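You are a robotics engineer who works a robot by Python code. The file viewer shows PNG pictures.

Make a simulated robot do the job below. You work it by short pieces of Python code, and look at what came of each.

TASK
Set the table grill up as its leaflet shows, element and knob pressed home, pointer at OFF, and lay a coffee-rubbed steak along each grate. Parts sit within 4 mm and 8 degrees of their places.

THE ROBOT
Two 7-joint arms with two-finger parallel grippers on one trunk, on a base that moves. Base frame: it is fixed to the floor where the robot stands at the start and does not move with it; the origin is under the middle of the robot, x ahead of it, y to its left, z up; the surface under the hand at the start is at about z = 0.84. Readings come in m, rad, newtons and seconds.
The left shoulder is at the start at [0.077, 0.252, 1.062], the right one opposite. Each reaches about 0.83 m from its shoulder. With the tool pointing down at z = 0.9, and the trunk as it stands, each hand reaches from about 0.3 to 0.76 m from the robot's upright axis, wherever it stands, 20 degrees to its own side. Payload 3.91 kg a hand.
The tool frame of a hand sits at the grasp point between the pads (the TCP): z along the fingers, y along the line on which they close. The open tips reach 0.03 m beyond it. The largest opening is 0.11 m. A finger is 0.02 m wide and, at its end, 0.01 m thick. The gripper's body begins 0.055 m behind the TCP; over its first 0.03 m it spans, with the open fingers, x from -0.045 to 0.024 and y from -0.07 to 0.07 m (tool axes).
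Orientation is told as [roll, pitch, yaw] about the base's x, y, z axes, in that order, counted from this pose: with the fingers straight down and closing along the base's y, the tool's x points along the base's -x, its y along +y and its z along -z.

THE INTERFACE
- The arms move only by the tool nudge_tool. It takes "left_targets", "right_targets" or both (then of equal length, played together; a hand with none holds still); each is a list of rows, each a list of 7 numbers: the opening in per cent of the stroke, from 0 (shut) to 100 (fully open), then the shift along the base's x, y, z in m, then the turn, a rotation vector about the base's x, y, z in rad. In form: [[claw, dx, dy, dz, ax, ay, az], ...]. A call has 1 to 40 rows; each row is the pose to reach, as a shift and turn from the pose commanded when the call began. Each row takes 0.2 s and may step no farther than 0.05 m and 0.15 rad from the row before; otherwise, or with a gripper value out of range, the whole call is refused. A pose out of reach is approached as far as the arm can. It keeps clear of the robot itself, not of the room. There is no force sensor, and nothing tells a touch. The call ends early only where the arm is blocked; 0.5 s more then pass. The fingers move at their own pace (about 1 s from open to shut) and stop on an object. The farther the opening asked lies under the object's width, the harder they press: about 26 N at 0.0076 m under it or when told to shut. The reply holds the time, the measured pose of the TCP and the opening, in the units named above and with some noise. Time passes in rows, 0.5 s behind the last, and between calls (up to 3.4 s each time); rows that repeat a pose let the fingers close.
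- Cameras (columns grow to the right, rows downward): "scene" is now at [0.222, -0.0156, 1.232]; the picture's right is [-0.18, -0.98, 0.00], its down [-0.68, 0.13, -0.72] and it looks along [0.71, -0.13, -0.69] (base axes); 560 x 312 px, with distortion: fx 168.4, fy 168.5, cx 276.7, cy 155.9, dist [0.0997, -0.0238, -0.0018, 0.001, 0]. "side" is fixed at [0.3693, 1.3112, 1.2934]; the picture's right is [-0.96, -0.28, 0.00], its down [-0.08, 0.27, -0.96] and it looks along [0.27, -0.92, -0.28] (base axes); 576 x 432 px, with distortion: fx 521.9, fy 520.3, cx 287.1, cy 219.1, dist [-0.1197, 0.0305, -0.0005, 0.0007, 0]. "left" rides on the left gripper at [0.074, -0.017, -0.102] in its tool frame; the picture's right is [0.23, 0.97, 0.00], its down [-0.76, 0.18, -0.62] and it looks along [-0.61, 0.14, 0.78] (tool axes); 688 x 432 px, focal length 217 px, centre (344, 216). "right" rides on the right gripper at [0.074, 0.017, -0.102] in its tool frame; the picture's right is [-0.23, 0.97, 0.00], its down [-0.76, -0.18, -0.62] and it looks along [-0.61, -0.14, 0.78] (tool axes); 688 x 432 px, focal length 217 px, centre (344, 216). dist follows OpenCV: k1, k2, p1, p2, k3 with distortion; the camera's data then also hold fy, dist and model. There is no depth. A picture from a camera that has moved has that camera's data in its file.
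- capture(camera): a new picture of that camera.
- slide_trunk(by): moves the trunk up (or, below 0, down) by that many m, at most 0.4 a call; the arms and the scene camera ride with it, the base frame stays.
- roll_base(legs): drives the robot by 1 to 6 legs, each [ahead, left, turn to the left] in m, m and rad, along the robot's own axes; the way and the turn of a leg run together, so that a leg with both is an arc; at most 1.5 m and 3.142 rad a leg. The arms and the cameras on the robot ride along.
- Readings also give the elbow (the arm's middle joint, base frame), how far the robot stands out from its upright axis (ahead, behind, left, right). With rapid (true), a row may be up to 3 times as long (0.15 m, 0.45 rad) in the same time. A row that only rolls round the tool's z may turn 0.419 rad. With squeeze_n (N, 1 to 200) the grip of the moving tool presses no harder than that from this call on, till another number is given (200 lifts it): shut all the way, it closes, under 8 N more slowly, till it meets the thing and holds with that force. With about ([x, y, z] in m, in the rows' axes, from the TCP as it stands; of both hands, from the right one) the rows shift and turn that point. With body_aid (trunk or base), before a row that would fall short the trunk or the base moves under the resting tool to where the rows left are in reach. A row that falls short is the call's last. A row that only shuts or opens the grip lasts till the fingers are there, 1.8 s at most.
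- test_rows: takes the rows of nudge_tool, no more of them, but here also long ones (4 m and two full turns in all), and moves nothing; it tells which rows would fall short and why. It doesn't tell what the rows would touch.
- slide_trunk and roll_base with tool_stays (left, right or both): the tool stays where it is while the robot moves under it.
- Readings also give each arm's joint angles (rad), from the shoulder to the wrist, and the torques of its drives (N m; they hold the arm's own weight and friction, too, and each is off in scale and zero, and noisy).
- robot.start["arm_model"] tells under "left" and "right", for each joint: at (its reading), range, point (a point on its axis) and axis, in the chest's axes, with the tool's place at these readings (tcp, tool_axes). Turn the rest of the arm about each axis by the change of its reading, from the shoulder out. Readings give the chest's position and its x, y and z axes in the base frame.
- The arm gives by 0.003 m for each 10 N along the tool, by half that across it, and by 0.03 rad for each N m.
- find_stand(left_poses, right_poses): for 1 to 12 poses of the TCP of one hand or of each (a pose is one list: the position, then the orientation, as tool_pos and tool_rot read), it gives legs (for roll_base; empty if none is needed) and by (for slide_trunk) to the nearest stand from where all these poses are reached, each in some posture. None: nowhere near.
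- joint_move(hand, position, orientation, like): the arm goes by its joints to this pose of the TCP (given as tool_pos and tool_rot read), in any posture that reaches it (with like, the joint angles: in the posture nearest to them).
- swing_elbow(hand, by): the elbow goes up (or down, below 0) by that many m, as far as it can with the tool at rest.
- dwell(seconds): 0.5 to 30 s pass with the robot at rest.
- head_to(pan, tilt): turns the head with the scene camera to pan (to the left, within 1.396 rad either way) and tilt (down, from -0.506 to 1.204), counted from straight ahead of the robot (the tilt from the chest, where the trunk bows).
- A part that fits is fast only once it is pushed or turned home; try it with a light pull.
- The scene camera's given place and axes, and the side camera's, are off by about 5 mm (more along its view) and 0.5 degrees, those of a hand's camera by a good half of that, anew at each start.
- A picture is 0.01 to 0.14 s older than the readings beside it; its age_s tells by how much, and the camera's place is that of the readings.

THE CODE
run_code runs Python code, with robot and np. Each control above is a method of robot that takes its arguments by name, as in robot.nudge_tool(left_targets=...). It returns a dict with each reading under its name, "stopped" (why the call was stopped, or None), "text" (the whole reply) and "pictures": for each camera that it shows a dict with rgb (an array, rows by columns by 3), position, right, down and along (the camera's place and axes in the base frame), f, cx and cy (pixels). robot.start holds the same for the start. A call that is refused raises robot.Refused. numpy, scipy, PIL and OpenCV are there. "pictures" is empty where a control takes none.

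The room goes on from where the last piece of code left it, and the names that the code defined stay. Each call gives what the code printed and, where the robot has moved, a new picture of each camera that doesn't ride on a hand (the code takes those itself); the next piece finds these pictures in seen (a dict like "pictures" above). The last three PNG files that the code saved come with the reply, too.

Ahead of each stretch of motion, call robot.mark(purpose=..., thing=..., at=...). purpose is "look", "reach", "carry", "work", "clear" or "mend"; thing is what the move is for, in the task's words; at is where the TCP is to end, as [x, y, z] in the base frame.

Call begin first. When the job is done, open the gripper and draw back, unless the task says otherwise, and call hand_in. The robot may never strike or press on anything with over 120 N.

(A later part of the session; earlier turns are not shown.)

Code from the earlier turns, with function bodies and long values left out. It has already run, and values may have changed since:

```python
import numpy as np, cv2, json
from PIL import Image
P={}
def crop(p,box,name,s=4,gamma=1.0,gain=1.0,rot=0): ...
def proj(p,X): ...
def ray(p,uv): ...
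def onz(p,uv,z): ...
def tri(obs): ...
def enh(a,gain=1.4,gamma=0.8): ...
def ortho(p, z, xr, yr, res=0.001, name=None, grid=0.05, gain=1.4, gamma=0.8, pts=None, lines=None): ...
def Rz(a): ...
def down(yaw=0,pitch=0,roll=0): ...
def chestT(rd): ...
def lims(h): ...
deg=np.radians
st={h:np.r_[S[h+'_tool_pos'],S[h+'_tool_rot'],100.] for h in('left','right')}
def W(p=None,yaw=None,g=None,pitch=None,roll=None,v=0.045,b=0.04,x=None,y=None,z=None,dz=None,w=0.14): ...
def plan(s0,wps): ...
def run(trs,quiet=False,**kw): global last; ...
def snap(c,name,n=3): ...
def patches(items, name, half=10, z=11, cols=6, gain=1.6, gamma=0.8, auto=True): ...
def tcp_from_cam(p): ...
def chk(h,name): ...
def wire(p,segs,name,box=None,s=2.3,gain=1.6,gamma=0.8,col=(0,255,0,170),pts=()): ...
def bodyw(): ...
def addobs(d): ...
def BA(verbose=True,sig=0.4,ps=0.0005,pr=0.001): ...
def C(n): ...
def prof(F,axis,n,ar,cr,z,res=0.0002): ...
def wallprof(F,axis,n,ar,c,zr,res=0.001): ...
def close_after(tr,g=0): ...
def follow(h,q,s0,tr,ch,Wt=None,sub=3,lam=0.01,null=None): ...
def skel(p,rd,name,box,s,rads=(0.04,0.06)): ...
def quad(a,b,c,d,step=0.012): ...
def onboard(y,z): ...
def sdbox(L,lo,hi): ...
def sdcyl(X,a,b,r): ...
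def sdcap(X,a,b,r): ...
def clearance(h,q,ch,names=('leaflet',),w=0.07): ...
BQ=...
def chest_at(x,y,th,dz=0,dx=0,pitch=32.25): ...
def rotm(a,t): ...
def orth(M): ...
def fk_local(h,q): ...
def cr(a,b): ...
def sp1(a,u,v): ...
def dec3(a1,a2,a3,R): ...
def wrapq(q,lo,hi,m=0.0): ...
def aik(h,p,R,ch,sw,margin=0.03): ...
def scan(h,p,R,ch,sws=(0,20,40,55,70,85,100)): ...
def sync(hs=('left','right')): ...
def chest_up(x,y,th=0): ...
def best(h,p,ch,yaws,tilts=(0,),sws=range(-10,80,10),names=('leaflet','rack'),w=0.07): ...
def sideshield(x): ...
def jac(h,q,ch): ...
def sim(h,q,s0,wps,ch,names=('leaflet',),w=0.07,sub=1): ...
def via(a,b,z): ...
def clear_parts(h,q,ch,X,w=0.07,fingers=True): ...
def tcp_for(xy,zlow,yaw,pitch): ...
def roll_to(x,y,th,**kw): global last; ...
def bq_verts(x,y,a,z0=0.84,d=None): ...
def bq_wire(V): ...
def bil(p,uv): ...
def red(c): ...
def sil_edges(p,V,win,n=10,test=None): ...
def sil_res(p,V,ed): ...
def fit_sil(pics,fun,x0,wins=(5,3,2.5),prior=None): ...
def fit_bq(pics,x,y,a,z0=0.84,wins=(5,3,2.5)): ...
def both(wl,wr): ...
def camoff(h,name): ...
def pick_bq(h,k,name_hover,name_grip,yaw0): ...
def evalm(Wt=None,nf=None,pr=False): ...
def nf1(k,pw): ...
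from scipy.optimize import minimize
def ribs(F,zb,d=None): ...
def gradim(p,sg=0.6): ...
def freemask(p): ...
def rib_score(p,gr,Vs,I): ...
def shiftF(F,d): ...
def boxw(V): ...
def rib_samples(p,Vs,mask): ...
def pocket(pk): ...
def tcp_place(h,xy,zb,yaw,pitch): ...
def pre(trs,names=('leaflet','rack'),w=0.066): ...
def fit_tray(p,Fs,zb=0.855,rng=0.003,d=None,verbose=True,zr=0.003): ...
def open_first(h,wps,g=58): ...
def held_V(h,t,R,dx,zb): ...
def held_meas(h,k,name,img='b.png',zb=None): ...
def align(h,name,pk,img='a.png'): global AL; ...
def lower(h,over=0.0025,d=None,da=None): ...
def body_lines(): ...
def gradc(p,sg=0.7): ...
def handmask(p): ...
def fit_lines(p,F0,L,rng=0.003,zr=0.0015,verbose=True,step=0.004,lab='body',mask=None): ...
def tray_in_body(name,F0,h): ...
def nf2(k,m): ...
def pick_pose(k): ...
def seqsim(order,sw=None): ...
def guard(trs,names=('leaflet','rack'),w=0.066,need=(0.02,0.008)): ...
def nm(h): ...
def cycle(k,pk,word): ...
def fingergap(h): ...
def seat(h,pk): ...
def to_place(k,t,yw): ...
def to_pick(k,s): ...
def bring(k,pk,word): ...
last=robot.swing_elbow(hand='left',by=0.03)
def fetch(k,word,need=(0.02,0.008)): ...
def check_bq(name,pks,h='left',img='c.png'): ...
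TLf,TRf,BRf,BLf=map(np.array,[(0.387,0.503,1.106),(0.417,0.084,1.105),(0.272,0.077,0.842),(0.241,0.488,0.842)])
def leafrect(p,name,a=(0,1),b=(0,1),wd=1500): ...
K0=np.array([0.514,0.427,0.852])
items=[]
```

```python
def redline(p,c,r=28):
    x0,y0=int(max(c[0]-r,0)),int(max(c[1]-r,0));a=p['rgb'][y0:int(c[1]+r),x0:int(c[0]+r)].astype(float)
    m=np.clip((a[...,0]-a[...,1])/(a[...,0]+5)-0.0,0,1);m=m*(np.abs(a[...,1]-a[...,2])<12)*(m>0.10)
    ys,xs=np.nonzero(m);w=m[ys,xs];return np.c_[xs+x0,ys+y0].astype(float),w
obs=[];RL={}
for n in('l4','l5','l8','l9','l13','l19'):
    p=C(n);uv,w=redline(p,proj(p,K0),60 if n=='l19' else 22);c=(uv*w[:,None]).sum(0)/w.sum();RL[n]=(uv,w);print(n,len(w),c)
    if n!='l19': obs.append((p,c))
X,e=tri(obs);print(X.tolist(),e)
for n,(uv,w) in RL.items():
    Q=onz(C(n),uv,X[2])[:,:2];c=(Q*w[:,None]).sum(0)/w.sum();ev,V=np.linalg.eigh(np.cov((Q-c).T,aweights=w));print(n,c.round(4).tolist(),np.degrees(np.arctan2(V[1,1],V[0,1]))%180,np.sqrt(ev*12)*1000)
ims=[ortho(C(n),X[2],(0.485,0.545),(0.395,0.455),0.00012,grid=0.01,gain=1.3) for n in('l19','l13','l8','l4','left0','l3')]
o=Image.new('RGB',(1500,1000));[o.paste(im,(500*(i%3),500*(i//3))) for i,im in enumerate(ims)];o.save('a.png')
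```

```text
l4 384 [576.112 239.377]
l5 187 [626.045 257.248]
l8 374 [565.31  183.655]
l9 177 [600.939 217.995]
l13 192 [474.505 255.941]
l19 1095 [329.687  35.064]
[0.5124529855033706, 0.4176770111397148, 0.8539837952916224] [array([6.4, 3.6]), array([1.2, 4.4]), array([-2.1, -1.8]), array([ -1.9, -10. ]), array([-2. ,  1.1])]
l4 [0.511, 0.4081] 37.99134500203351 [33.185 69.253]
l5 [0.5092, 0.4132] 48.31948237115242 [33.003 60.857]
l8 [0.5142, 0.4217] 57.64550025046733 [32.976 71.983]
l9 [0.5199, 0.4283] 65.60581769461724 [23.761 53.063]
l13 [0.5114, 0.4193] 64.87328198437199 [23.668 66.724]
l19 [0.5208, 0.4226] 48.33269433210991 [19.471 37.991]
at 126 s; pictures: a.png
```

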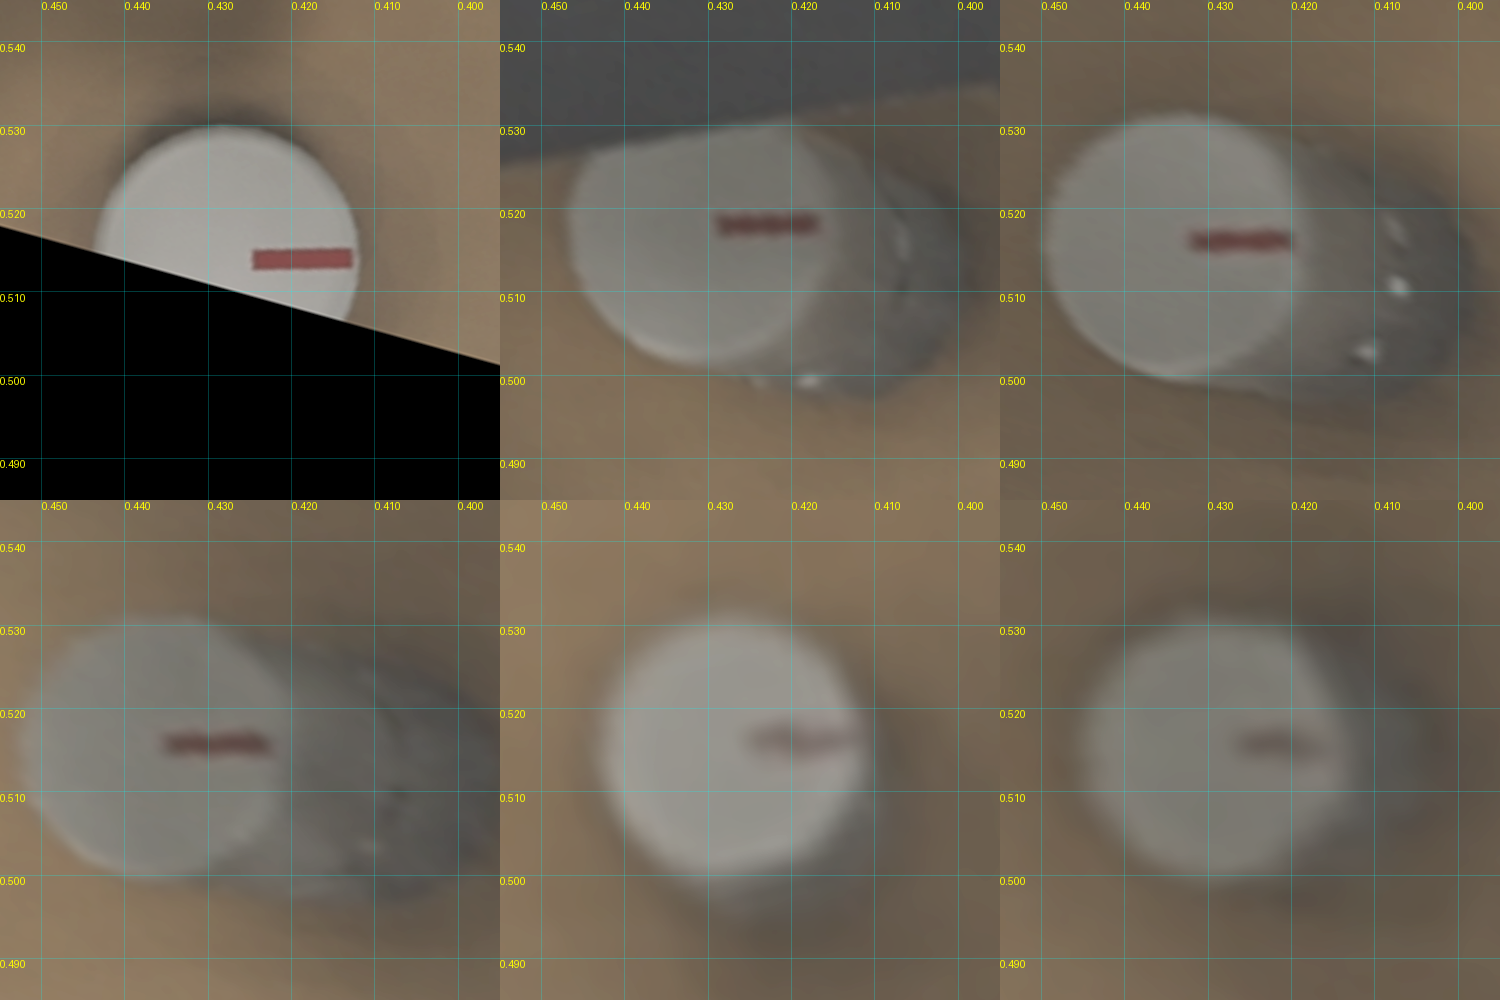

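```python
KN=np.array([0.5146,0.4277]);ch=chestT(last);q0=last['left_joint angles']
for yw,tl in((0,0),(0,10),(0,15),(0,20),(15,15),(30,15),(30,10),(45,15),(60,15),(-20,15),(86,0)):
    b=tcp_for(KN,0.8435,deg(yw),deg(tl));kw=dict(yaw=deg(yw),pitch=deg(tl))
    w=[W(z=0.965,v=0.03,b=0.025),W((0.56,-0.05,1.01),yaw=deg(-60),pitch=deg(tl*0.6),g=50,b=0.08),W((0.575,0.30,1.02),b=0.06,**kw),W((b[0]+0.01,b[1],0.96),v=0.035,b=0.03),W(b,v=0.022)]
    q,s,txt,c=sim('left',q0,st['left'],w,ch,('leaflet',),w=0.055)
    print(yw,tl,txt,q.round(2))
print(np.array(lims('left')).round(2));print(np.array(lims('right')).round(2))
```

```text
0 0 clear -12 leaflet/fore at [0.51 0.43 0.87] | end clear -12 sw 23 | j2 margin 0.20 | err 0.0 [ 1.73  1.7  -2.24  2.04  1.24 -1.    0.78]
0 10 clear 14 leaflet/fore at [0.52 0.43 0.87] | end clear 14 sw 24 | j2 margin 0.20 | err 0.0 [ 1.71  1.6  -2.2   1.92  1.46 -1.11  0.67]
0 15 clear 26 leaflet/fore at [0.52 0.43 0.88] | end clear 26 sw 25 | j2 margin 0.20 | err 0.0 [ 1.69  1.55 -2.18  1.85  1.56 -1.17  0.62]
0 20 clear 40 leaflet/fore at [0.52 0.43 0.88] | end clear 40 sw 26 | j2 margin 0.20 | err 0.0 [ 1.67  1.49 -2.17  1.77  1.65 -1.23  0.57]
15 15 clear 23 leaflet/fore at [0.52 0.43 0.88] | end clear 23 sw 25 | j2 margin 0.20 | err 0.0 [ 1.69  1.58 -2.18  1.83  1.61 -1.13  0.8 ]
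30 15 clear 20 leaflet/fore at [0.52 0.43 0.88] | end clear 20 sw 26 | j2 margin 0.20 | err 0.0 [ 1.7   1.61 -2.19  1.82  1.66 -1.09  1.  ]
30 10 clear 10 leaflet/fore at [0.52 0.43 0.87] | end clear 10 sw 24 | j2 margin 0.20 | err 0.0 [ 1.71  1.65 -2.2   1.9   1.53 -1.05  1.09]
45 15 clear 15 leaflet/fore at [0.52 0.43 0.88] | end clear 15 sw 25 | j2 margin 0.20 | err 0.0 [ 1.71  1.65 -2.2   1.83  1.68 -1.03  1.21]
60 15 clear 8 leaflet/fore at [0.52 0.43 0.88] | end clear 8 sw 25 | j2 margin 0.20 | err 0.0 [ 1.72  1.7  -2.22  1.85  1.69 -0.98  1.43]
-20 15 clear 27 leaflet/fore at [0.52 0.43 0.88] | end clear 27 sw 25 | j2 margin 0.20 | err 0.0 [ 1.69  1.52 -2.19  1.89  1.46 -1.21  0.38]
86 0 clear -11 leaflet/fore at [0.51 0.43 0.87] | end clear -11 sw 24 | j2 margin 0.20 | err 0.0 [ 1.72  1.7  -2.23  2.04  1.24 -1.    2.28]
[[-1.15 -0.4  -2.57  0.03 -2.86 -2.01 -3.  ]
 [ 2.97  2.57  2.57  2.51  2.86  2.01  3.  ]]
[[-1.15 -0.4  -2.57  0.03 -2.86 -2.01 -3.  ]
 [ 2.97  2.57  2.57  2.51  2.86  2.01  3.  ]]
at 126 s; pictures: none, as the robot has not moved
```

```python
def ev(h,p,yaw,tilt,ch,sws=(0,10,20,30),names=('leaflet',),w=0.05):
    R=down(deg(yaw),deg(tilt));o=[]
    for sw in sws:
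        qs=[q for q in aik(h,np.array(p),R,ch,deg(sw),0.0) if (q[5]>0)==(h=='right') or True]
        if not qs: continue
        lo,hi=lims(h);qs=[q for q in qs if q[2]<0] if h=='left' else qs
        if not qs: continue
        q=max(qs,key=lambda q:min((q-lo).min(),(hi-q).min()));m=np.minimum(q-lo,hi-q)
        o.append('%d:%3.0f j%d %.2f'%(sw,min(clearance(h,q,ch,names,w)[0]*1000,999),m.argmin()+1,m.min()))
    return ' | '.join(o) or 'x'
T=[('knobpick',(0.519,0.4277,0.876),0,17),('knobplace',(0.418,-0.278,0.94),-86,17),('B8',(0.832,-0.288,0.876),14,0),('B8t',(0.829,-0.288,0.876),14,-12),('pk13',(0.456,-0.185,0.895),-86,0),
   ('elpick',(0.669,-0.307,0.90),3,0),('elplace',(0.418,-0.273,0.915),3.6,0),
   ('gL',(0.767,0.388,0.882),0,0),('gR',(0.81,0.018,0.882),3,0),('gLp',(0.513,0.005,0.945),-86,0),('gRp',(0.521,-0.127,0.945),-86,0),
   ('sh1',(0.608,0.16,0.945),-90,0),('sh3',(0.681,0.218,0.945),-90,0),('shL',(0.47,0.053,1.005),3.6,10),('shR',(0.47,-0.228,1.005),3.6,0),('shB',(0.534,-0.084,1.005),-86,0)]
for stn in((0.15,-0.08,-25),(0.15,-0.12,-20),(0.16,-0.20,-28)):
    ch_=chest_up(*stn);print(stn)
    for n,p,yw,tl in T: print('  %-9s'%n,ev('left',p,yw,tl,ch_))
```

```text
(0.15, -0.08, -25)
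  knobpick  0:-51 j3 0.13 | 10:-26 j3 0.17 | 20: -1 j3 0.26 | 30: 14 j3 0.44
  knobplace 0: 62 j2 0.29 | 10: 80 j2 0.26 | 20: 96 j2 0.22 | 30:111 j2 0.17
  B8        x
  B8t       x
  pk13      0: 42 j4 0.61 | 10: 64 j3 0.60 | 20: 83 j3 0.46 | 30:100 j3 0.33
  elpick    0: 54 j2 0.29 | 10: 60 j2 0.28 | 20: 66 j2 0.26 | 30: 72 j2 0.24
  elplace   0: 48 j2 0.45 | 10: 70 j2 0.41 | 20: 90 j2 0.36 | 30:107 j2 0.30
  gL        0: 20 j6 0.71 | 10: 38 j6 0.80 | 20: 54 j6 0.89 | 30: 69 j3 0.60
  gR        0: 42 j6 0.71 | 10: 54 j6 0.80 | 20: 65 j3 0.64 | 30: 74 j3 0.44
  gLp       0: 50 j4 0.20 | 10: 59 j4 0.20 | 20: 59 j4 0.20 | 30: 59 j3 0.14
  gRp       0: 59 j4 0.51 | 10: 80 j4 0.51 | 20: 99 j3 0.49 | 30:114 j3 0.33
  sh1       0: 30 j4 0.40 | 10: 73 j4 0.40 | 20:102 j3 0.06
  sh3       0: 34 j6 0.60 | 10: 72 j4 0.70 | 20: 98 j3 0.17
  shL       0: 30 j4 0.03 | 10: 30 j4 0.03 | 20: 30 j4 0.03
  shR       0: 75 j6 0.52 | 10: 96 j2 0.64 | 20:113 j2 0.60 | 30:128 j3 0.49
  shB       0: 75 j4 0.38 | 10: 97 j4 0.38 | 20:102 j4 0.38 | 30:102 j3 0.32
(0.15, -0.12, -20)
  knobpick  10:-28 j3 0.01 | 20: -5 j3 0.12 | 30:  8 j3 0.43
  knobplace 0: 69 j2 0.32 | 10: 88 j2 0.29 | 20:106 j2 0.24 | 30:122 j2 0.19
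  B8        x
  B8t       x
  pk13      0: 37 j4 0.55 | 10: 61 j4 0.55 | 20: 83 j3 0.44 | 30:102 j3 0.31
  elpick    0: 61 j2 0.32 | 10: 69 j2 0.30 | 20: 77 j2 0.29 | 30: 84 j2 0.26
  elplace   0: 50 j2 0.47 | 10: 74 j2 0.44 | 20: 96 j2 0.38 | 30:115 j2 0.31
  gL        0: 19 j4 0.69 | 10: 31 j4 0.69 | 20: 43 j4 0.69 | 30: 53 j3 0.65
  gR        0: 35 j6 0.71 | 10: 47 j6 0.79 | 20: 58 j3 0.65 | 30: 68 j3 0.45
  gLp       0: 41 j4 0.21 | 10: 49 j4 0.21 | 20: 58 j4 0.21 | 30: 59 j3 0.13
  gRp       0: 54 j4 0.48 | 10: 79 j4 0.48 | 20:100 j4 0.48 | 30:118 j3 0.32
  sh1       0: 18 j4 0.48 | 10: 62 j4 0.48 | 20: 97 j3 0.16
  sh3       0: 24 j6 0.60 | 10: 62 j6 0.74 | 20: 97 j3 0.33
  shL       0: 30 j4 0.07 | 10: 30 j4 0.07 | 20: 30 j4 0.07
  shR       0: 73 j6 0.52 | 10: 96 j4 0.59 | 20:117 j4 0.59 | 30:134 j3 0.49
  shB       0: 72 j4 0.37 | 10: 98 j4 0.37 | 20:102 j4 0.37 | 30:102 j3 0.31
(0.16, -0.2, -28)
  knobpick  0:-50 j3 0.31 | 10:-30 j3 0.29 | 20:-10 j3 0.29 | 30:  0 j3 0.32
  knobplace 0:102 j6 0.39 | 10:118 j4 0.54 | 20:131 j3 0.50 | 30:142 j3 0.39
  B8        x
  B8t       0: 96 j4 0.57 | 10:100 j4 0.57 | 20:104 j4 0.57 | 30:109 j3 0.44
  pk13      0: 49 j4 0.22 | 10: 74 j4 0.22 | 20: 96 j4 0.22 | 30:115 j3 0.19
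  elpick    0: 78 j6 0.67 | 10: 92 j3 0.73 | 20:105 j3 0.55 | 30:117 j3 0.38
  elplace   0: 85 j4 0.36 | 10:104 j4 0.36 | 20:122 j4 0.36 | 30:135 j3 0.31
  gL        0: 29 j4 0.46 | 10: 35 j4 0.46 | 20: 41 j4 0.46 | 30: 47 j4 0.46
  gR        0: 40 j6 0.71 | 10: 56 j6 0.81 | 20: 70 j3 0.69 | 30: 82 j3 0.40
  gLp       0: 19 j4 0.01 | 10: 37 j4 0.01
  gRp       0: 56 j4 0.17 | 10: 80 j4 0.17 | 20:100 j4 0.17 | 30:117 j3 0.13
  sh1       0: 15 j3 0.24 | 10: 50 j4 0.42 | 20: 74 j4 0.42 | 30: 98 j4 0.42
  sh3       0: 18 j3 0.13 | 10: 56 j3 0.39 | 20: 93 j4 0.78 | 30:120 j4 0.78
  shL       x
  shR       0: 87 j4 0.21 | 10:108 j4 0.21 | 20:125 j4 0.21 | 30:138 j4 0.21
  shB       0: 72 j4 0.08 | 10: 98 j4 0.08 | 20:102 j4 0.08
at 126 s; pictures: none, as the robot has not moved
```

```python
def move_state(s,b0,b1):
    s=s.copy();d=deg(b1[2]-b0[2]);s[:2]=np.array(b1[:2])+Rz(d)[:2,:2]@(s[:2]-np.array(b0[:2]));s[5]+=d;return s
bL=(0.13,0.0273,-19.94);ch=chestT(last)
tl=17;b=tcp_for(KN,0.8435,0,deg(tl));kw=dict(yaw=0,pitch=deg(tl))
wK=[W(z=0.965,v=0.03,b=0.025),W((0.56,-0.05,1.01),yaw=deg(-60),pitch=deg(tl*0.6),g=50,b=0.08),W((0.575,0.30,1.02),b=0.06,**kw),W((b[0]+0.008,b[1],0.96),v=0.035,b=0.03),W(b,v=0.022)]
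qK,sK,txt,c=sim('left',last['left_joint angles'],st['left'],wK,ch,('leaflet','rack'),w=0.055);print(txt)
wP=[W(z=0.94,v=0.03,b=0.02),W((0.57,0.33,1.05),b=0.06),W((0.60,-0.02,1.07),yaw=deg(-84))]
qP,sP,txt,c=sim('left',qK,sK,wP,ch,('leaflet','rack'),w=0.03);print(txt,qP.round(2))
B8=BQ[8] if 8 in BQ else None;print(BQ)
for Rb in((0.14,-0.15,22),(0.145,-0.17,22),(0.15,-0.18,20),(0.14,-0.20,25)):
    print(Rb);ch_=chest_up(*Rb)
    print(' left',move_state(sP,bL,Rb).round(3),min(clearance('left',qP,chest_up(*(np.array(bL)+(np.array(Rb)-bL)*t)),('leaflet','rack')) for t in np.linspace(0,1,11)))
    s=move_state(st['right'],bL,Rb);q=last['right_joint angles'];print(' right',s.round(3))
    for nme,w in(('B8',[W((0.832,-0.288,0.96),yaw=deg(-76),pitch=0,roll=0),W(z=0.875)]),('pk13',[W(z=0.98),W((0.456,-0.185,0.98),yaw=deg(-86.4)),W(z=0.895)]),
                 ('el',[W(z=0.98),W((0.672,-0.307,0.98),yaw=deg(-177),pitch=deg(-15)),W(z=0.90)]),('elp',[W(z=0.98),W((0.424,-0.273,0.98)),W(z=0.915)])):
        q,s,txt,c=sim('right',q,s,w,ch_,('rim',),w=0.055);print('  ',nme,txt,q.round(2))
```

```text
clear 31 leaflet/fore at [0.52 0.43 0.88] | end clear 31 sw 26 | j2 margin 0.20 | err 0.0
clear 31 leaflet/fore at [0.52 0.43 0.89] | end clear 114 sw 14 | j6 margin 0.31 | err 0.0 [ 1.86  0.31 -1.8   1.48  1.74 -1.7   0.02]
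{1: (np.float64(0.5797357842853428), np.float64(0.0565544993931828), np.float64(8.799715328853816)), 2: (np.float64(0.5070147825693585), np.float64(0.15815750055092143), np.float64(2.420069669260658)), 3: (np.float64(0.5431700654672958), np.float64(0.23229799614219238), np.float64(0.36243106879683706)), 4: (np.float64(0.49693048641994403), np.float64(0.29772387363819813), np.float64(9.48144229661038)), 5: (np.float64(0.5995245749630052), np.float64(0.4037146511596545), np.float64(-28.907152805150012)), 6: (np.float64(0.657683174372712), np.float64(0.49872299058615166), np.float64(-24.41292475440837)), 7: (np.float64(0.7881183581501532), np.float64(0.45243023974841107), np.float64(-17.071582310335028)), 8: (np.float64(0.8320067197434862), np.float64(-0.2878195904264146), np.float64(13.839174370348076)), 9: (0.514, 0.427, 0)}
(0.14, -0.15, 22)
 left [ 0.521  0.129  1.07   0.     0.297 -0.734 50.   ] (np.float64(0.05853959418973722), 'leaflet', 'hand')
 right [ 0.804 -0.41   1.1   -0.003  0.002 -1.362 60.   ]
   B8 clear 215 rim/fore at [ 0.83 -0.29  0.88] | end clear 215 sw 2 | j6 margin 0.38 | err 0.1 [ 1.39  0.51 -1.54  0.6  -1.63  1.26 -1.33]
   pk13 clear 36 rim/hand at [ 0.46 -0.18  0.9 ] | end clear 36 sw -3 | j4 margin 0.20 | err 0.1 [ 1.31  0.73 -1.74  2.22 -2.09  1.42  0.31]
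   el clear 60 rim/hand at [ 0.46 -0.18  0.92] | end clear 117 sw 3 | j4 margin 0.19 | err 0.0 [ 1.34  0.91 -1.53  1.46 -1.57  1.46  0.87]
   elp clear 47 rim/hand at [ 0.42 -0.27  0.92] | end clear 47 sw 0 | j4 margin 0.10 | err 0.0 [ 1.23  1.04 -1.65  2.35 -1.83  1.38  1.64]
(0.145, -0.17, 22)
 left [ 0.526  0.109  1.07   0.     0.297 -0.734 50.   ] (np.float64(0.0672054460638225), 'leaflet', 'hand')
 right [ 0.809 -0.43   1.1   -0.003  0.002 -1.362 60.   ]
   B8 clear 216 rim/hand at [ 0.83 -0.29  0.88] | end clear 216 sw 2 | j6 margin 0.37 | err 0.1 [ 1.39  0.48 -1.54  0.62 -1.64  1.27 -1.29]
   pk13 clear 36 rim/hand at [ 0.46 -0.18  0.9 ] | end clear 36 sw -4 | j4 margin 0.23 | err 0.1 [ 1.31  0.66 -1.74  2.19 -2.08  1.43  0.34]
   el clear 60 rim/hand at [ 0.46 -0.18  0.92] | end clear 117 sw 2 | j4 margin 0.23 | err 0.0 [ 1.34  0.87 -1.53  1.47 -1.58  1.46  0.91]
   elp clear 47 rim/hand at [ 0.42 -0.27  0.92] | end clear 47 sw -2 | j4 margin 0.11 | err 0.0 [ 1.23  0.97 -1.64  2.34 -1.84  1.39  1.7 ]
(0.15, -0.18, 20)
 left [ 0.541  0.085  1.07   0.     0.297 -0.769 50.   ] (np.float64(0.08746785796252506), 'leaflet', 'hand')
 right [ 0.804 -0.463  1.1   -0.003  0.002 -1.397 60.   ]
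   B8 clear 216 rim/hand at [ 0.83 -0.29  0.88] | end clear 216 sw 1 | j6 margin 0.37 | err 0.2 [ 1.39  0.39 -1.54  0.53 -1.64  1.27 -1.31]
   pk13 clear 36 rim/hand at [ 0.46 -0.18  0.9 ] | end clear 36 sw -5 | j4 margin 0.27 | err 0.2 [ 1.32  0.59 -1.74  2.15 -2.06  1.44  0.34]
   el clear 60 rim/hand at [ 0.46 -0.18  0.92] | end clear 117 sw 0 | j4 margin 0.27 | err 0.0 [ 1.34  0.8  -1.52  1.44 -1.59  1.48  0.92]
   elp clear 47 rim/hand at [ 0.42 -0.27  0.92] | end clear 47 sw -4 | j4 margin 0.14 | err 0.0 [ 1.23  0.9  -1.63  2.31 -1.83  1.42  1.71]
(0.14, -0.2, 25)
 left [ 0.506  0.099  1.07   0.     0.297 -0.682 50.   ] (np.float64(0.059773594414134774), 'leaflet', 'hand')
 right [ 0.817 -0.425  1.1   -0.003  0.002 -1.31  60.   ]
   B8 clear 216 rim/hand at [ 0.83 -0.29  0.88] | end clear 216 sw 2 | j6 margin 0.37 | err 0.1 [ 1.39  0.5  -1.54  0.64 -1.64  1.26 -1.23]
   pk13 clear 36 rim/hand at [ 0.46 -0.18  0.9 ] | end clear 36 sw -4 | j4 margin 0.28 | err 0.1 [ 1.32  0.62 -1.73  2.14 -2.06  1.43  0.39]
   el clear 60 rim/hand at [ 0.46 -0.18  0.92] | end clear 117 sw 2 | j4 margin 0.27 | err 0.0 [ 1.33  0.88 -1.52  1.47 -1.57  1.45  0.96]
   elp clear 47 rim/hand at [ 0.42 -0.27  0.92] | end clear 47 sw -3 | j4 margin 0.14 | err 0.0 [ 1.23  0.93 -1.63  2.31 -1.83  1.39  1.77]
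at 126 s; pictures: none, as the robot has not moved
```

```python
h='left';tr=close_after(open_first(h,wK));guard({h:tr},w=0.06,need=(0.02,0.008))
robot.mark(purpose="reach", thing="knob", at=[float(v) for v in tr[-1][:3]])
run({h:tr})
nK=nm(h);p=chk(h,nK);print(nK)
def circ(c,z,r,n=40): a=np.linspace(0,2*np.pi,n);return np.c_[c[0]+r*np.cos(a),c[1]+r*np.sin(a),np.full(n,z)]
uv=proj(p,np.r_[KN,0.85]).astype(int);wire(p,[circ(KN,0.8595,0.0153),circ(KN,0.841,0.016)],'a.png',(uv[0]-70,uv[1]-55,uv[0]+70,uv[1]+55),8,gain=1.3)
crop(p,(0,0,688,432),'b.png',2,0.8,1.5)
```

```text
plan left 26 rows, end sw 26 j2 0.19 err 0  | leaflet 31 fore at [0.52 0.43 0.88] | rack 47 finger at [0.57 0.09 1.01]
left pos [0.5221, 0.4285, 0.8755] rot [-0.2 17.   0.1] w 0.0309 err mm [-0.4  0.8  0.4] 
   q [ 1.559  1.536 -2.049  1.819  1.592 -1.201  0.593] elbow [0.3678, 0.566, 1.2399] sw 25 tq [6.65, 2.61, 6.83, 2.43, 0.16, -0.43, 0.07]
t 132.2 stopped None base [0.13, 0.0273, -0.348] chest [0.1166, 0.0344, 1.2592] [0.9316, -0.3349, -0.141]
{"left joints allow a turn about the tool's z of": [3.491, -2.269]}
l29 tcp by camera [0.5225, 0.4299, 0.8757] [-0.2  17.03  0.14] minus cmd mm [-0.   2.2  0.6]
l29
at 132 s; pictures: scene, side, a.png, b.png
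```

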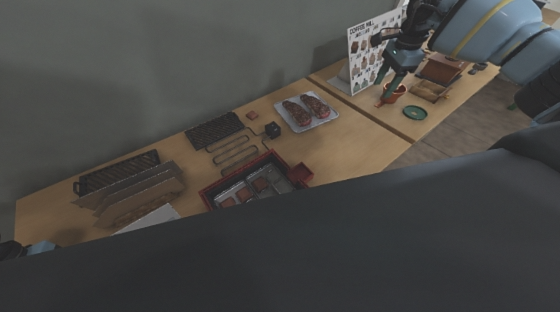

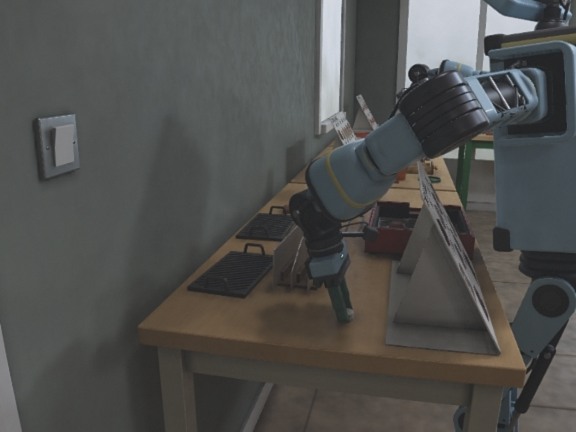

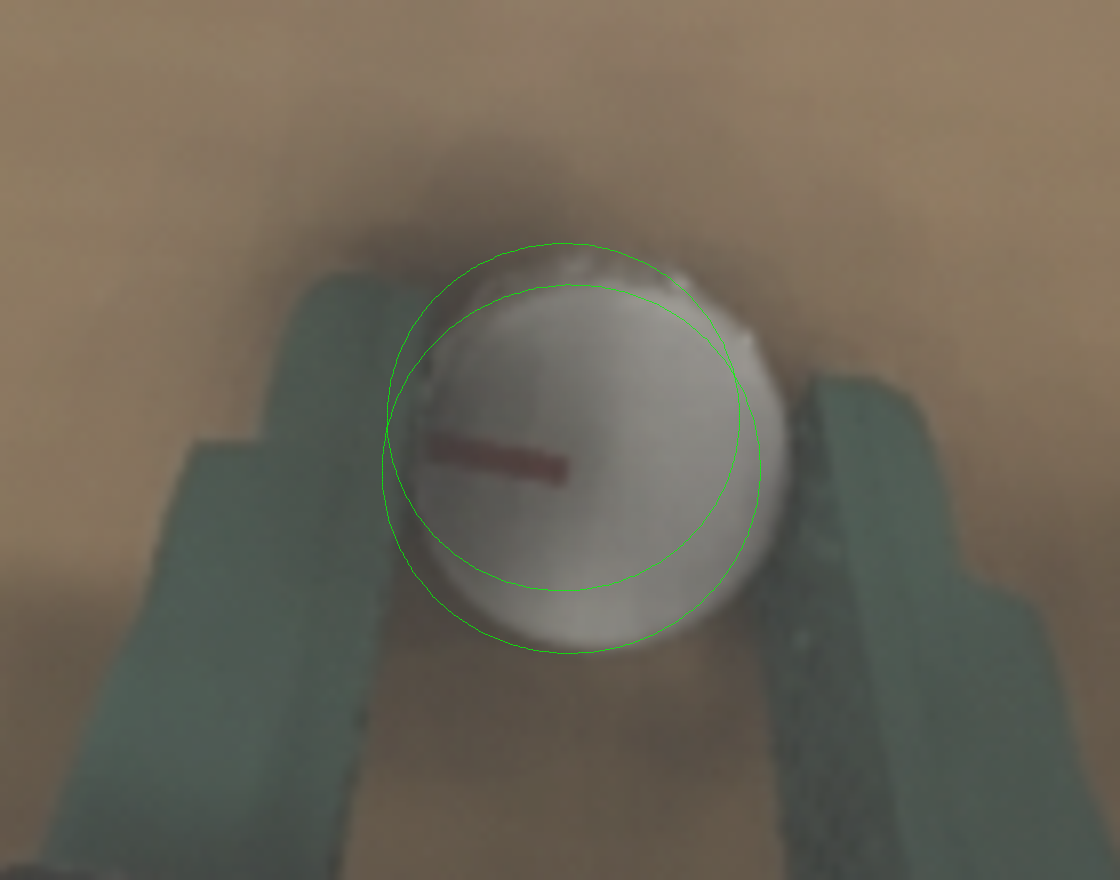

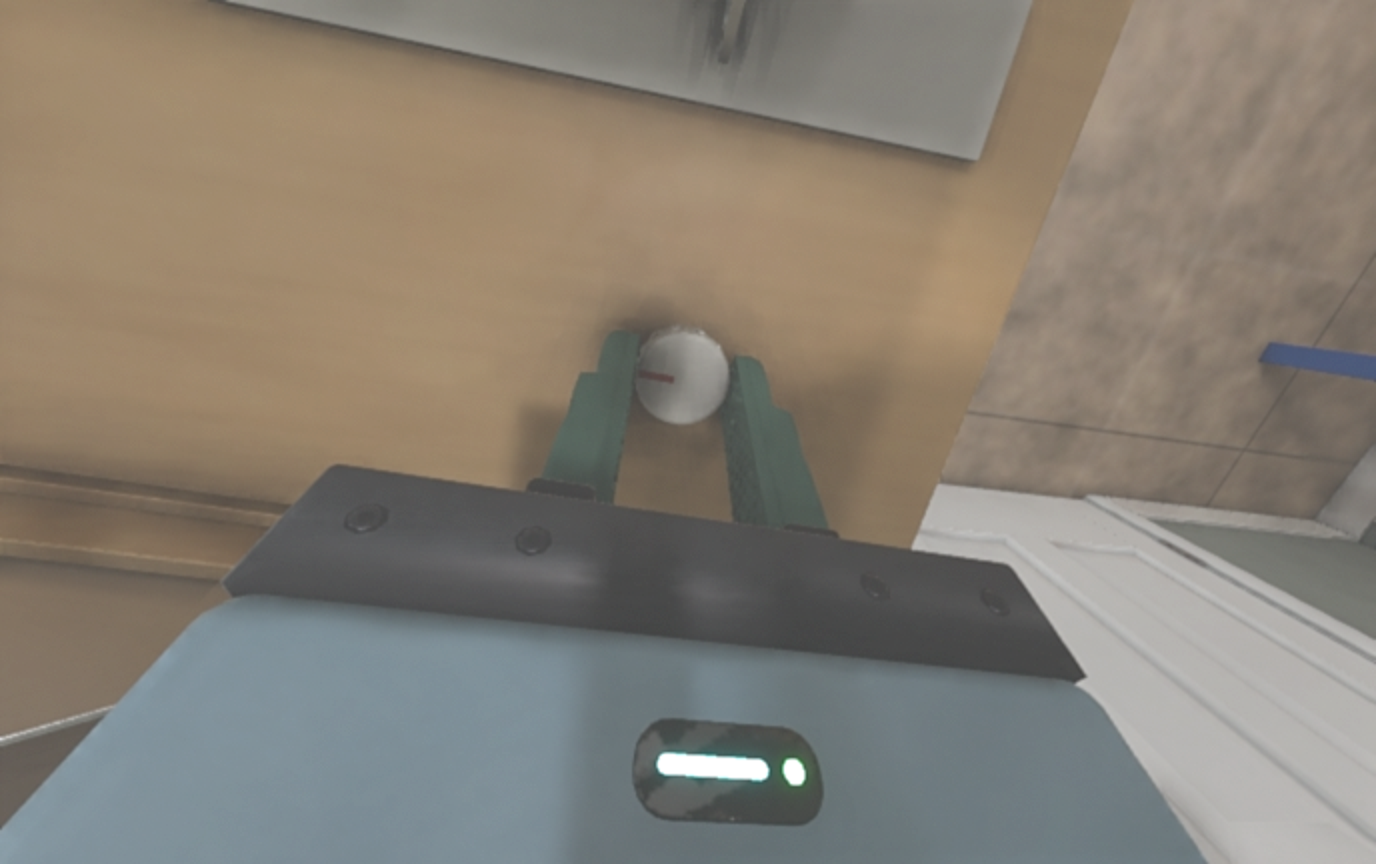

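```python
def knob_meas(name,ztool=None,img='a.png'):
    p=C(name);t,R=tcp_from_cam(p);ax=KNOB['ax'];e1=np.cross([0,1,0],ax);e1/=np.linalg.norm(e1);e2=np.cross(ax,e1)
    def ring(c,r,n=72): a=np.linspace(0,2*np.pi,n,endpoint=False);return c+r*(np.cos(a)[:,None]*e1+np.sin(a)[:,None]*e2)
    g=p['rgb'].astype(float);from scipy.ndimage import gaussian_filter,map_coordinates as mc_
    f=gaussian_filter(np.log(g[...,2]+5),0.6)
    def sc(x):
        c=KNOB['top']+e1*x[0]/1000+e2*x[1]/1000;r=x[2]/1000
        a=proj(p,t+ring(c,r-0.0005)@R.T);b=proj(p,t+ring(c,r+0.0005)@R.T)
        return -np.mean(np.tanh((mc_(f,[a[:,1],a[:,0]],order=1)-mc_(f,[b[:,1],b[:,0]],order=1))*4))
    r=minimize(sc,[0,0,15.3],method='Nelder-Mead',options=dict(initial_simplex=np.array([0,0,15.3])+np.vstack([np.zeros(3),np.eye(3)*0.8])));x=r.x
    c=KNOB['top']+e1*x[0]/1000+e2*x[1]/1000;print('knob top in tool mm',(c*1000).round(2),'shift',x.round(2),'score %.2f'%r.fun)
    uv=proj(p,t+R@c);x0,y0=int(uv[0]-26),int(uv[1]-14);a=g[y0:y0+28,x0:x0+30];m=np.clip((a[...,0]-a[...,1])/(a[...,0]+5)-0.08,0,1)*(np.abs(a[...,1]-a[...,2])<8)
    ys,xs=np.nonzero(m);w=m[ys,xs];d=ray(p,np.c_[xs+x0,ys+y0].astype(float))@R;o=(p['position']-t)@R;Q=o+d*(((c-o)@ax)/(d@ax))[:,None]-c;Q=np.c_[Q@e1,Q@e2]
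    k=np.linalg.norm(Q,axis=1)<0.015;Q=Q[k];w=w[k];cm=(Q*w[:,None]).sum(0)/w.sum();ev_,V=np.linalg.eigh(np.cov((Q-cm).T,aweights=w));v=V[:,1]*np.sign(V[:,1]@cm)
    ptr=v[0]*e1+v[1]*e2;print(' pointer in tool',ptr.round(3),'centroid dir',(cm/np.linalg.norm(cm)).round(3),v.round(3))
    uv=uv.astype(int);wire(p,[t+np.vstack([ring(c,x[2]/1000)]*2)@R.T,t+np.vstack([ring(c-ax*0.0183,0.016)]*2)@R.T,t+np.array([c,c+ptr*0.015])@R.T],img,(uv[0]-60,uv[1]-45,uv[0]+60,uv[1]+45),8,gain=1.5,col=(0,255,0,110))
    return c,ptr
Rk=down(deg(0.1),deg(17.0));KNOB=dict(ax=Rk.T@np.array([0,0,1.0]),top=Rk.T@(np.r_[KN,0.8593]-np.array([0.5224,0.4277,0.8754])))
print(KNOB);c,ptr=knob_meas('l29');KNOB['top']=c;KNOB['ptr']=ptr
s=snap('side','side10',4);crop(s,(440,120,576,432),'b.png',3.5,0.7,1.6)
p=C('side10');chs=chestT(last)
for uv in((494,228),(500,251),(520,252),(530,300),(520,330)):
    d=ray(p,np.array(uv,float))[0]
    print(uv,[ (p['position']+d*(y-p['position'][1])/d[1]).round(3).tolist() for y in(0.15,0.05,-0.05)])
```

```text
{'ax': array([ 0.292,  0.   , -0.956]), 'top': array([0.003, 0.   , 0.018])}
knob top in tool mm [ 3.77  0.07 17.99] shift [-1.06  0.06 15.3 ] score -0.62
 pointer in tool [-0.013 -1.    -0.004] centroid dir [ 0.096 -0.995] [ 0.014 -1.   ]
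(494, 228) [[0.235, 0.15, 0.963], [0.224, 0.05, 0.935], [0.213, -0.05, 0.906]]
(500, 251) [[0.217, 0.15, 0.911], [0.204, 0.05, 0.878], [0.191, -0.05, 0.845]]
(520, 252) [[0.174, 0.15, 0.913], [0.157, 0.05, 0.88], [0.141, -0.05, 0.847]]
(530, 300) [[0.138, 0.15, 0.8], [0.118, 0.05, 0.758], [0.098, -0.05, 0.715]]
(520, 330) [[0.149, 0.15, 0.722], [0.13, 0.05, 0.673], [0.112, -0.05, 0.624]]
at 132 s; pictures: a.png, b.png
```

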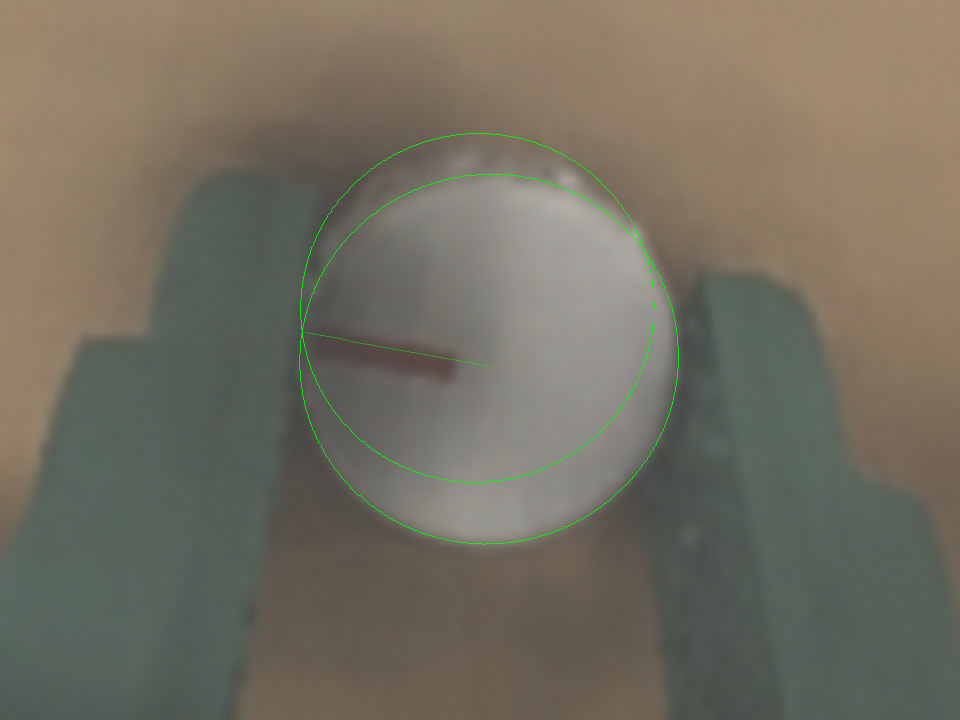

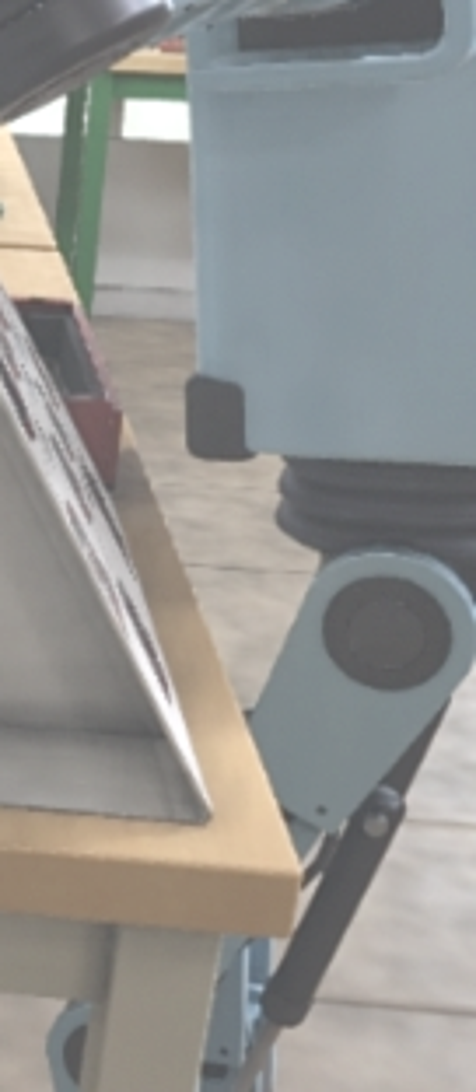

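```python
h='left';Rb=(0.145,-0.20,23)
wP=[W(z=0.94,v=0.03,b=0.02),W((0.575,0.33,1.05),b=0.06),W((0.62,0.0,1.08),yaw=deg(-84))]
tr=plan(st[h],wP);guard({h:tr},w=0.03)
qs,_=follow(h,last['left_joint angles'],st[h],tr,chestT(last),sub=1)
cl=min(clearance('left',qs[-1],chest_up(*(np.array(bL)+(np.array(Rb)-bL)*t)),('leaflet','rack')) for t in np.linspace(0,1,21));print(cl,move_state(tr[-1],bL,Rb),move_state(st['right'],bL,Rb))
assert cl[0]>0.05
robot.mark(purpose="carry", thing="knob", at=[float(v) for v in tr[-1][:3]])
run({h:tr})
n=nm(h);p=chk(h,n);print(n);c,ptr=knob_meas(n);crop(p,(0,0,688,432),'b.png',2.2,0.8,1.5)
```

```text
plan left 17 rows, end sw 9 j6 0.24 err 0  | leaflet 31 fore at [0.52 0.43 0.89] | rack 68 hand at [0.52 0.43 0.89]
(np.float64(0.06815219767887205), 'leaflet', 'hand') [ 0.522  0.114  1.08   0.     0.297 -0.717  0.   ] [ 0.813 -0.449  1.1   -0.003  0.002 -1.345 60.   ]
left pos [0.6215, -0.0001, 1.08] rot [  0.2  17.1 -84. ] w 0.0309 err mm [ 1.5 -0.1  0. ] 
   q [ 1.862  0.36  -1.778  1.463  1.714 -1.731 -0.044] elbow [0.5522, 0.2441, 1.3008] sw 12 tq [21.04, 1.55, 8.71, 0.77, -0.08, -0.39, 0.1]
t 136.1 stopped None base [0.13, 0.0273, -0.348] chest [0.1164, 0.0346, 1.2596] [0.9319, -0.3349, -0.139]
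{"left joints allow a turn about the tool's z of": [2.967, -3.316]}
l30 tcp by camera [0.6202, -0.0008, 1.0811] [  0.12  17.01 -84.07] minus cmd mm [ 0.2 -0.8  1.1]
l30
knob top in tool mm [ 3.1  -0.66 17.78] shift [ 0.69 -0.73 14.9 ] score -0.33
 pointer in tool [-0.026 -1.    -0.008] centroid dir [ 0.014 -1.   ] [ 0.027 -1.   ]
at 136 s; pictures: scene, side, a.png, b.png
```

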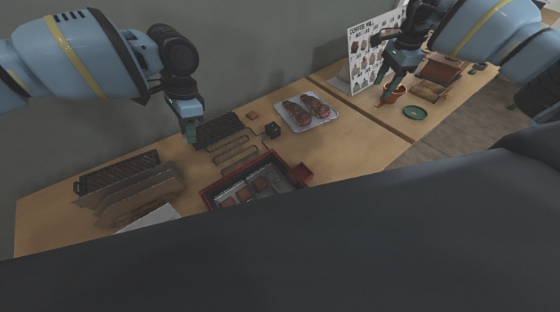

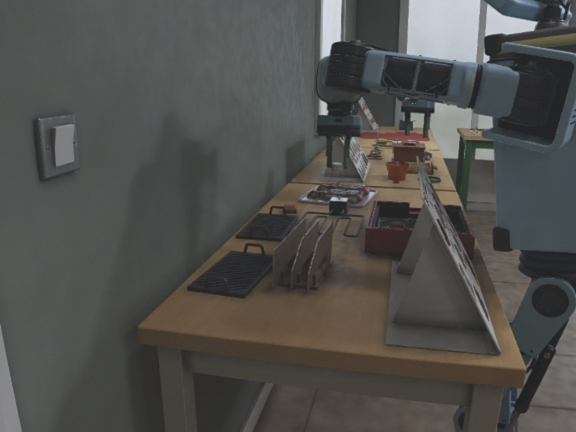

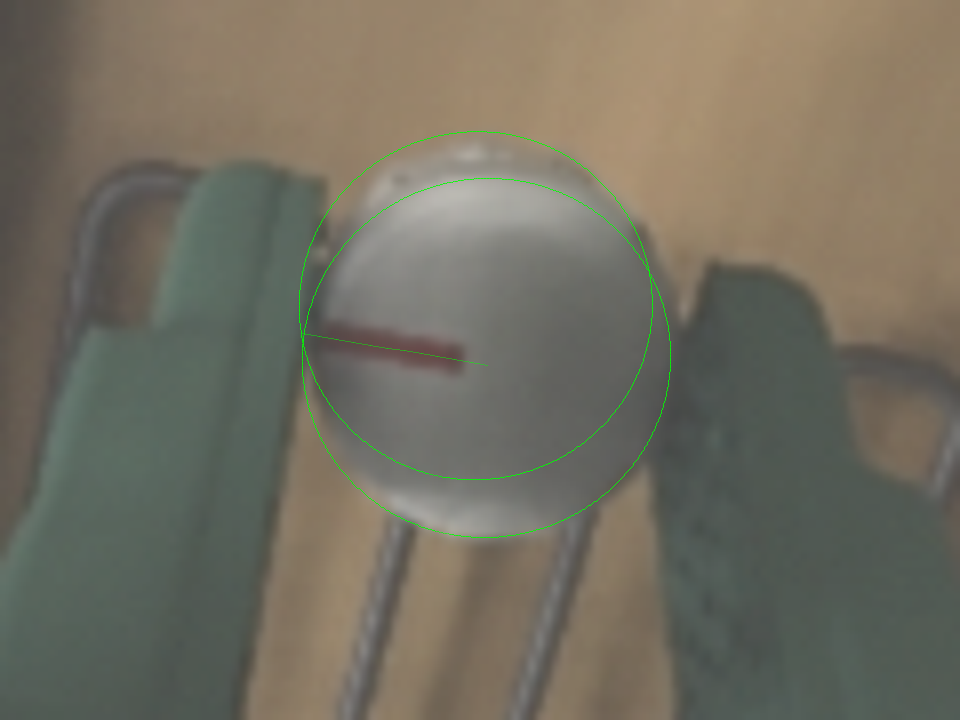

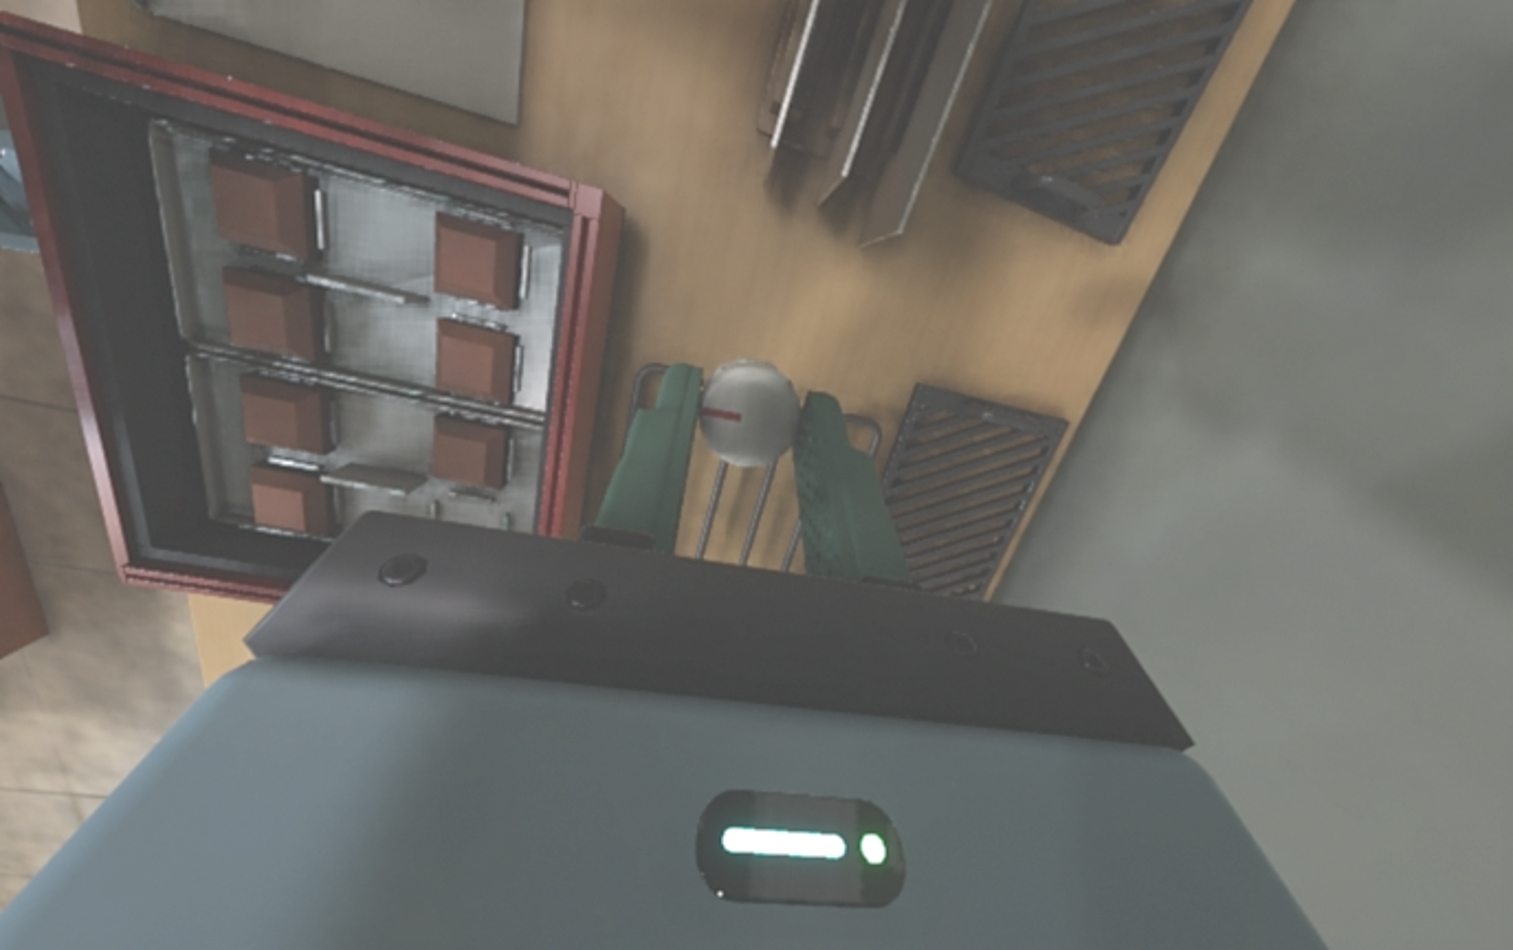

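```python
print(last['right_elbow'])
e=np.r_[last['right_elbow'],0,0,0,0]
print([move_state(e,bL,np.array(bL)+(np.array(Rb)-bL)*t)[:2].round(2).tolist() for t in np.linspace(0,1,5)])
robot.mark(purpose="reach", thing="eighth briquette", at=[0.832,-0.288,0.875])
roll_to(*Rb)
n=nm('right');p=chk('right',n);crop(p,(0,0,688,432),'a.png',2.2,0.8,1.5)
n2=nm('left');p=chk('left',n2);crop(p,(0,0,688,432),'b.png',2.2,0.8,1.5)
```

```text
[0.156, -0.5232, 1.2634]
[[0.16, -0.52], [0.26, -0.57], [0.36, -0.59], [0.46, -0.6], [0.54, -0.59]]
leg [ 0.009 -0.233] 0.7494257279586958 -> [0.1389, -0.1976, 0.399] 22.86101602571985 stopped None t 138.8 out [0.578, 0.28, 0.414, 0.579]
left fk [0.5246, 0.1123, 1.0807] read [0.5262, 0.1121, 1.0811] [  0.115  16.96  -41.253]
right fk [0.8127, -0.451, 1.0993] read [0.8128, -0.4494, 1.099] [ -0.229   0.    -77.636]
r31 tcp by camera [0.8156, -0.4507, 1.1015] [ -0.22  -0.03 -77.6 ] minus cmd mm [ 2.9 -0.4  2.3]
l32 tcp by camera [0.5252, 0.1135, 1.082] [  0.17  17.   -41.22] minus cmd mm [-0.1  1.3  1.1]
at 139 s; pictures: scene, side, a.png, b.png
```

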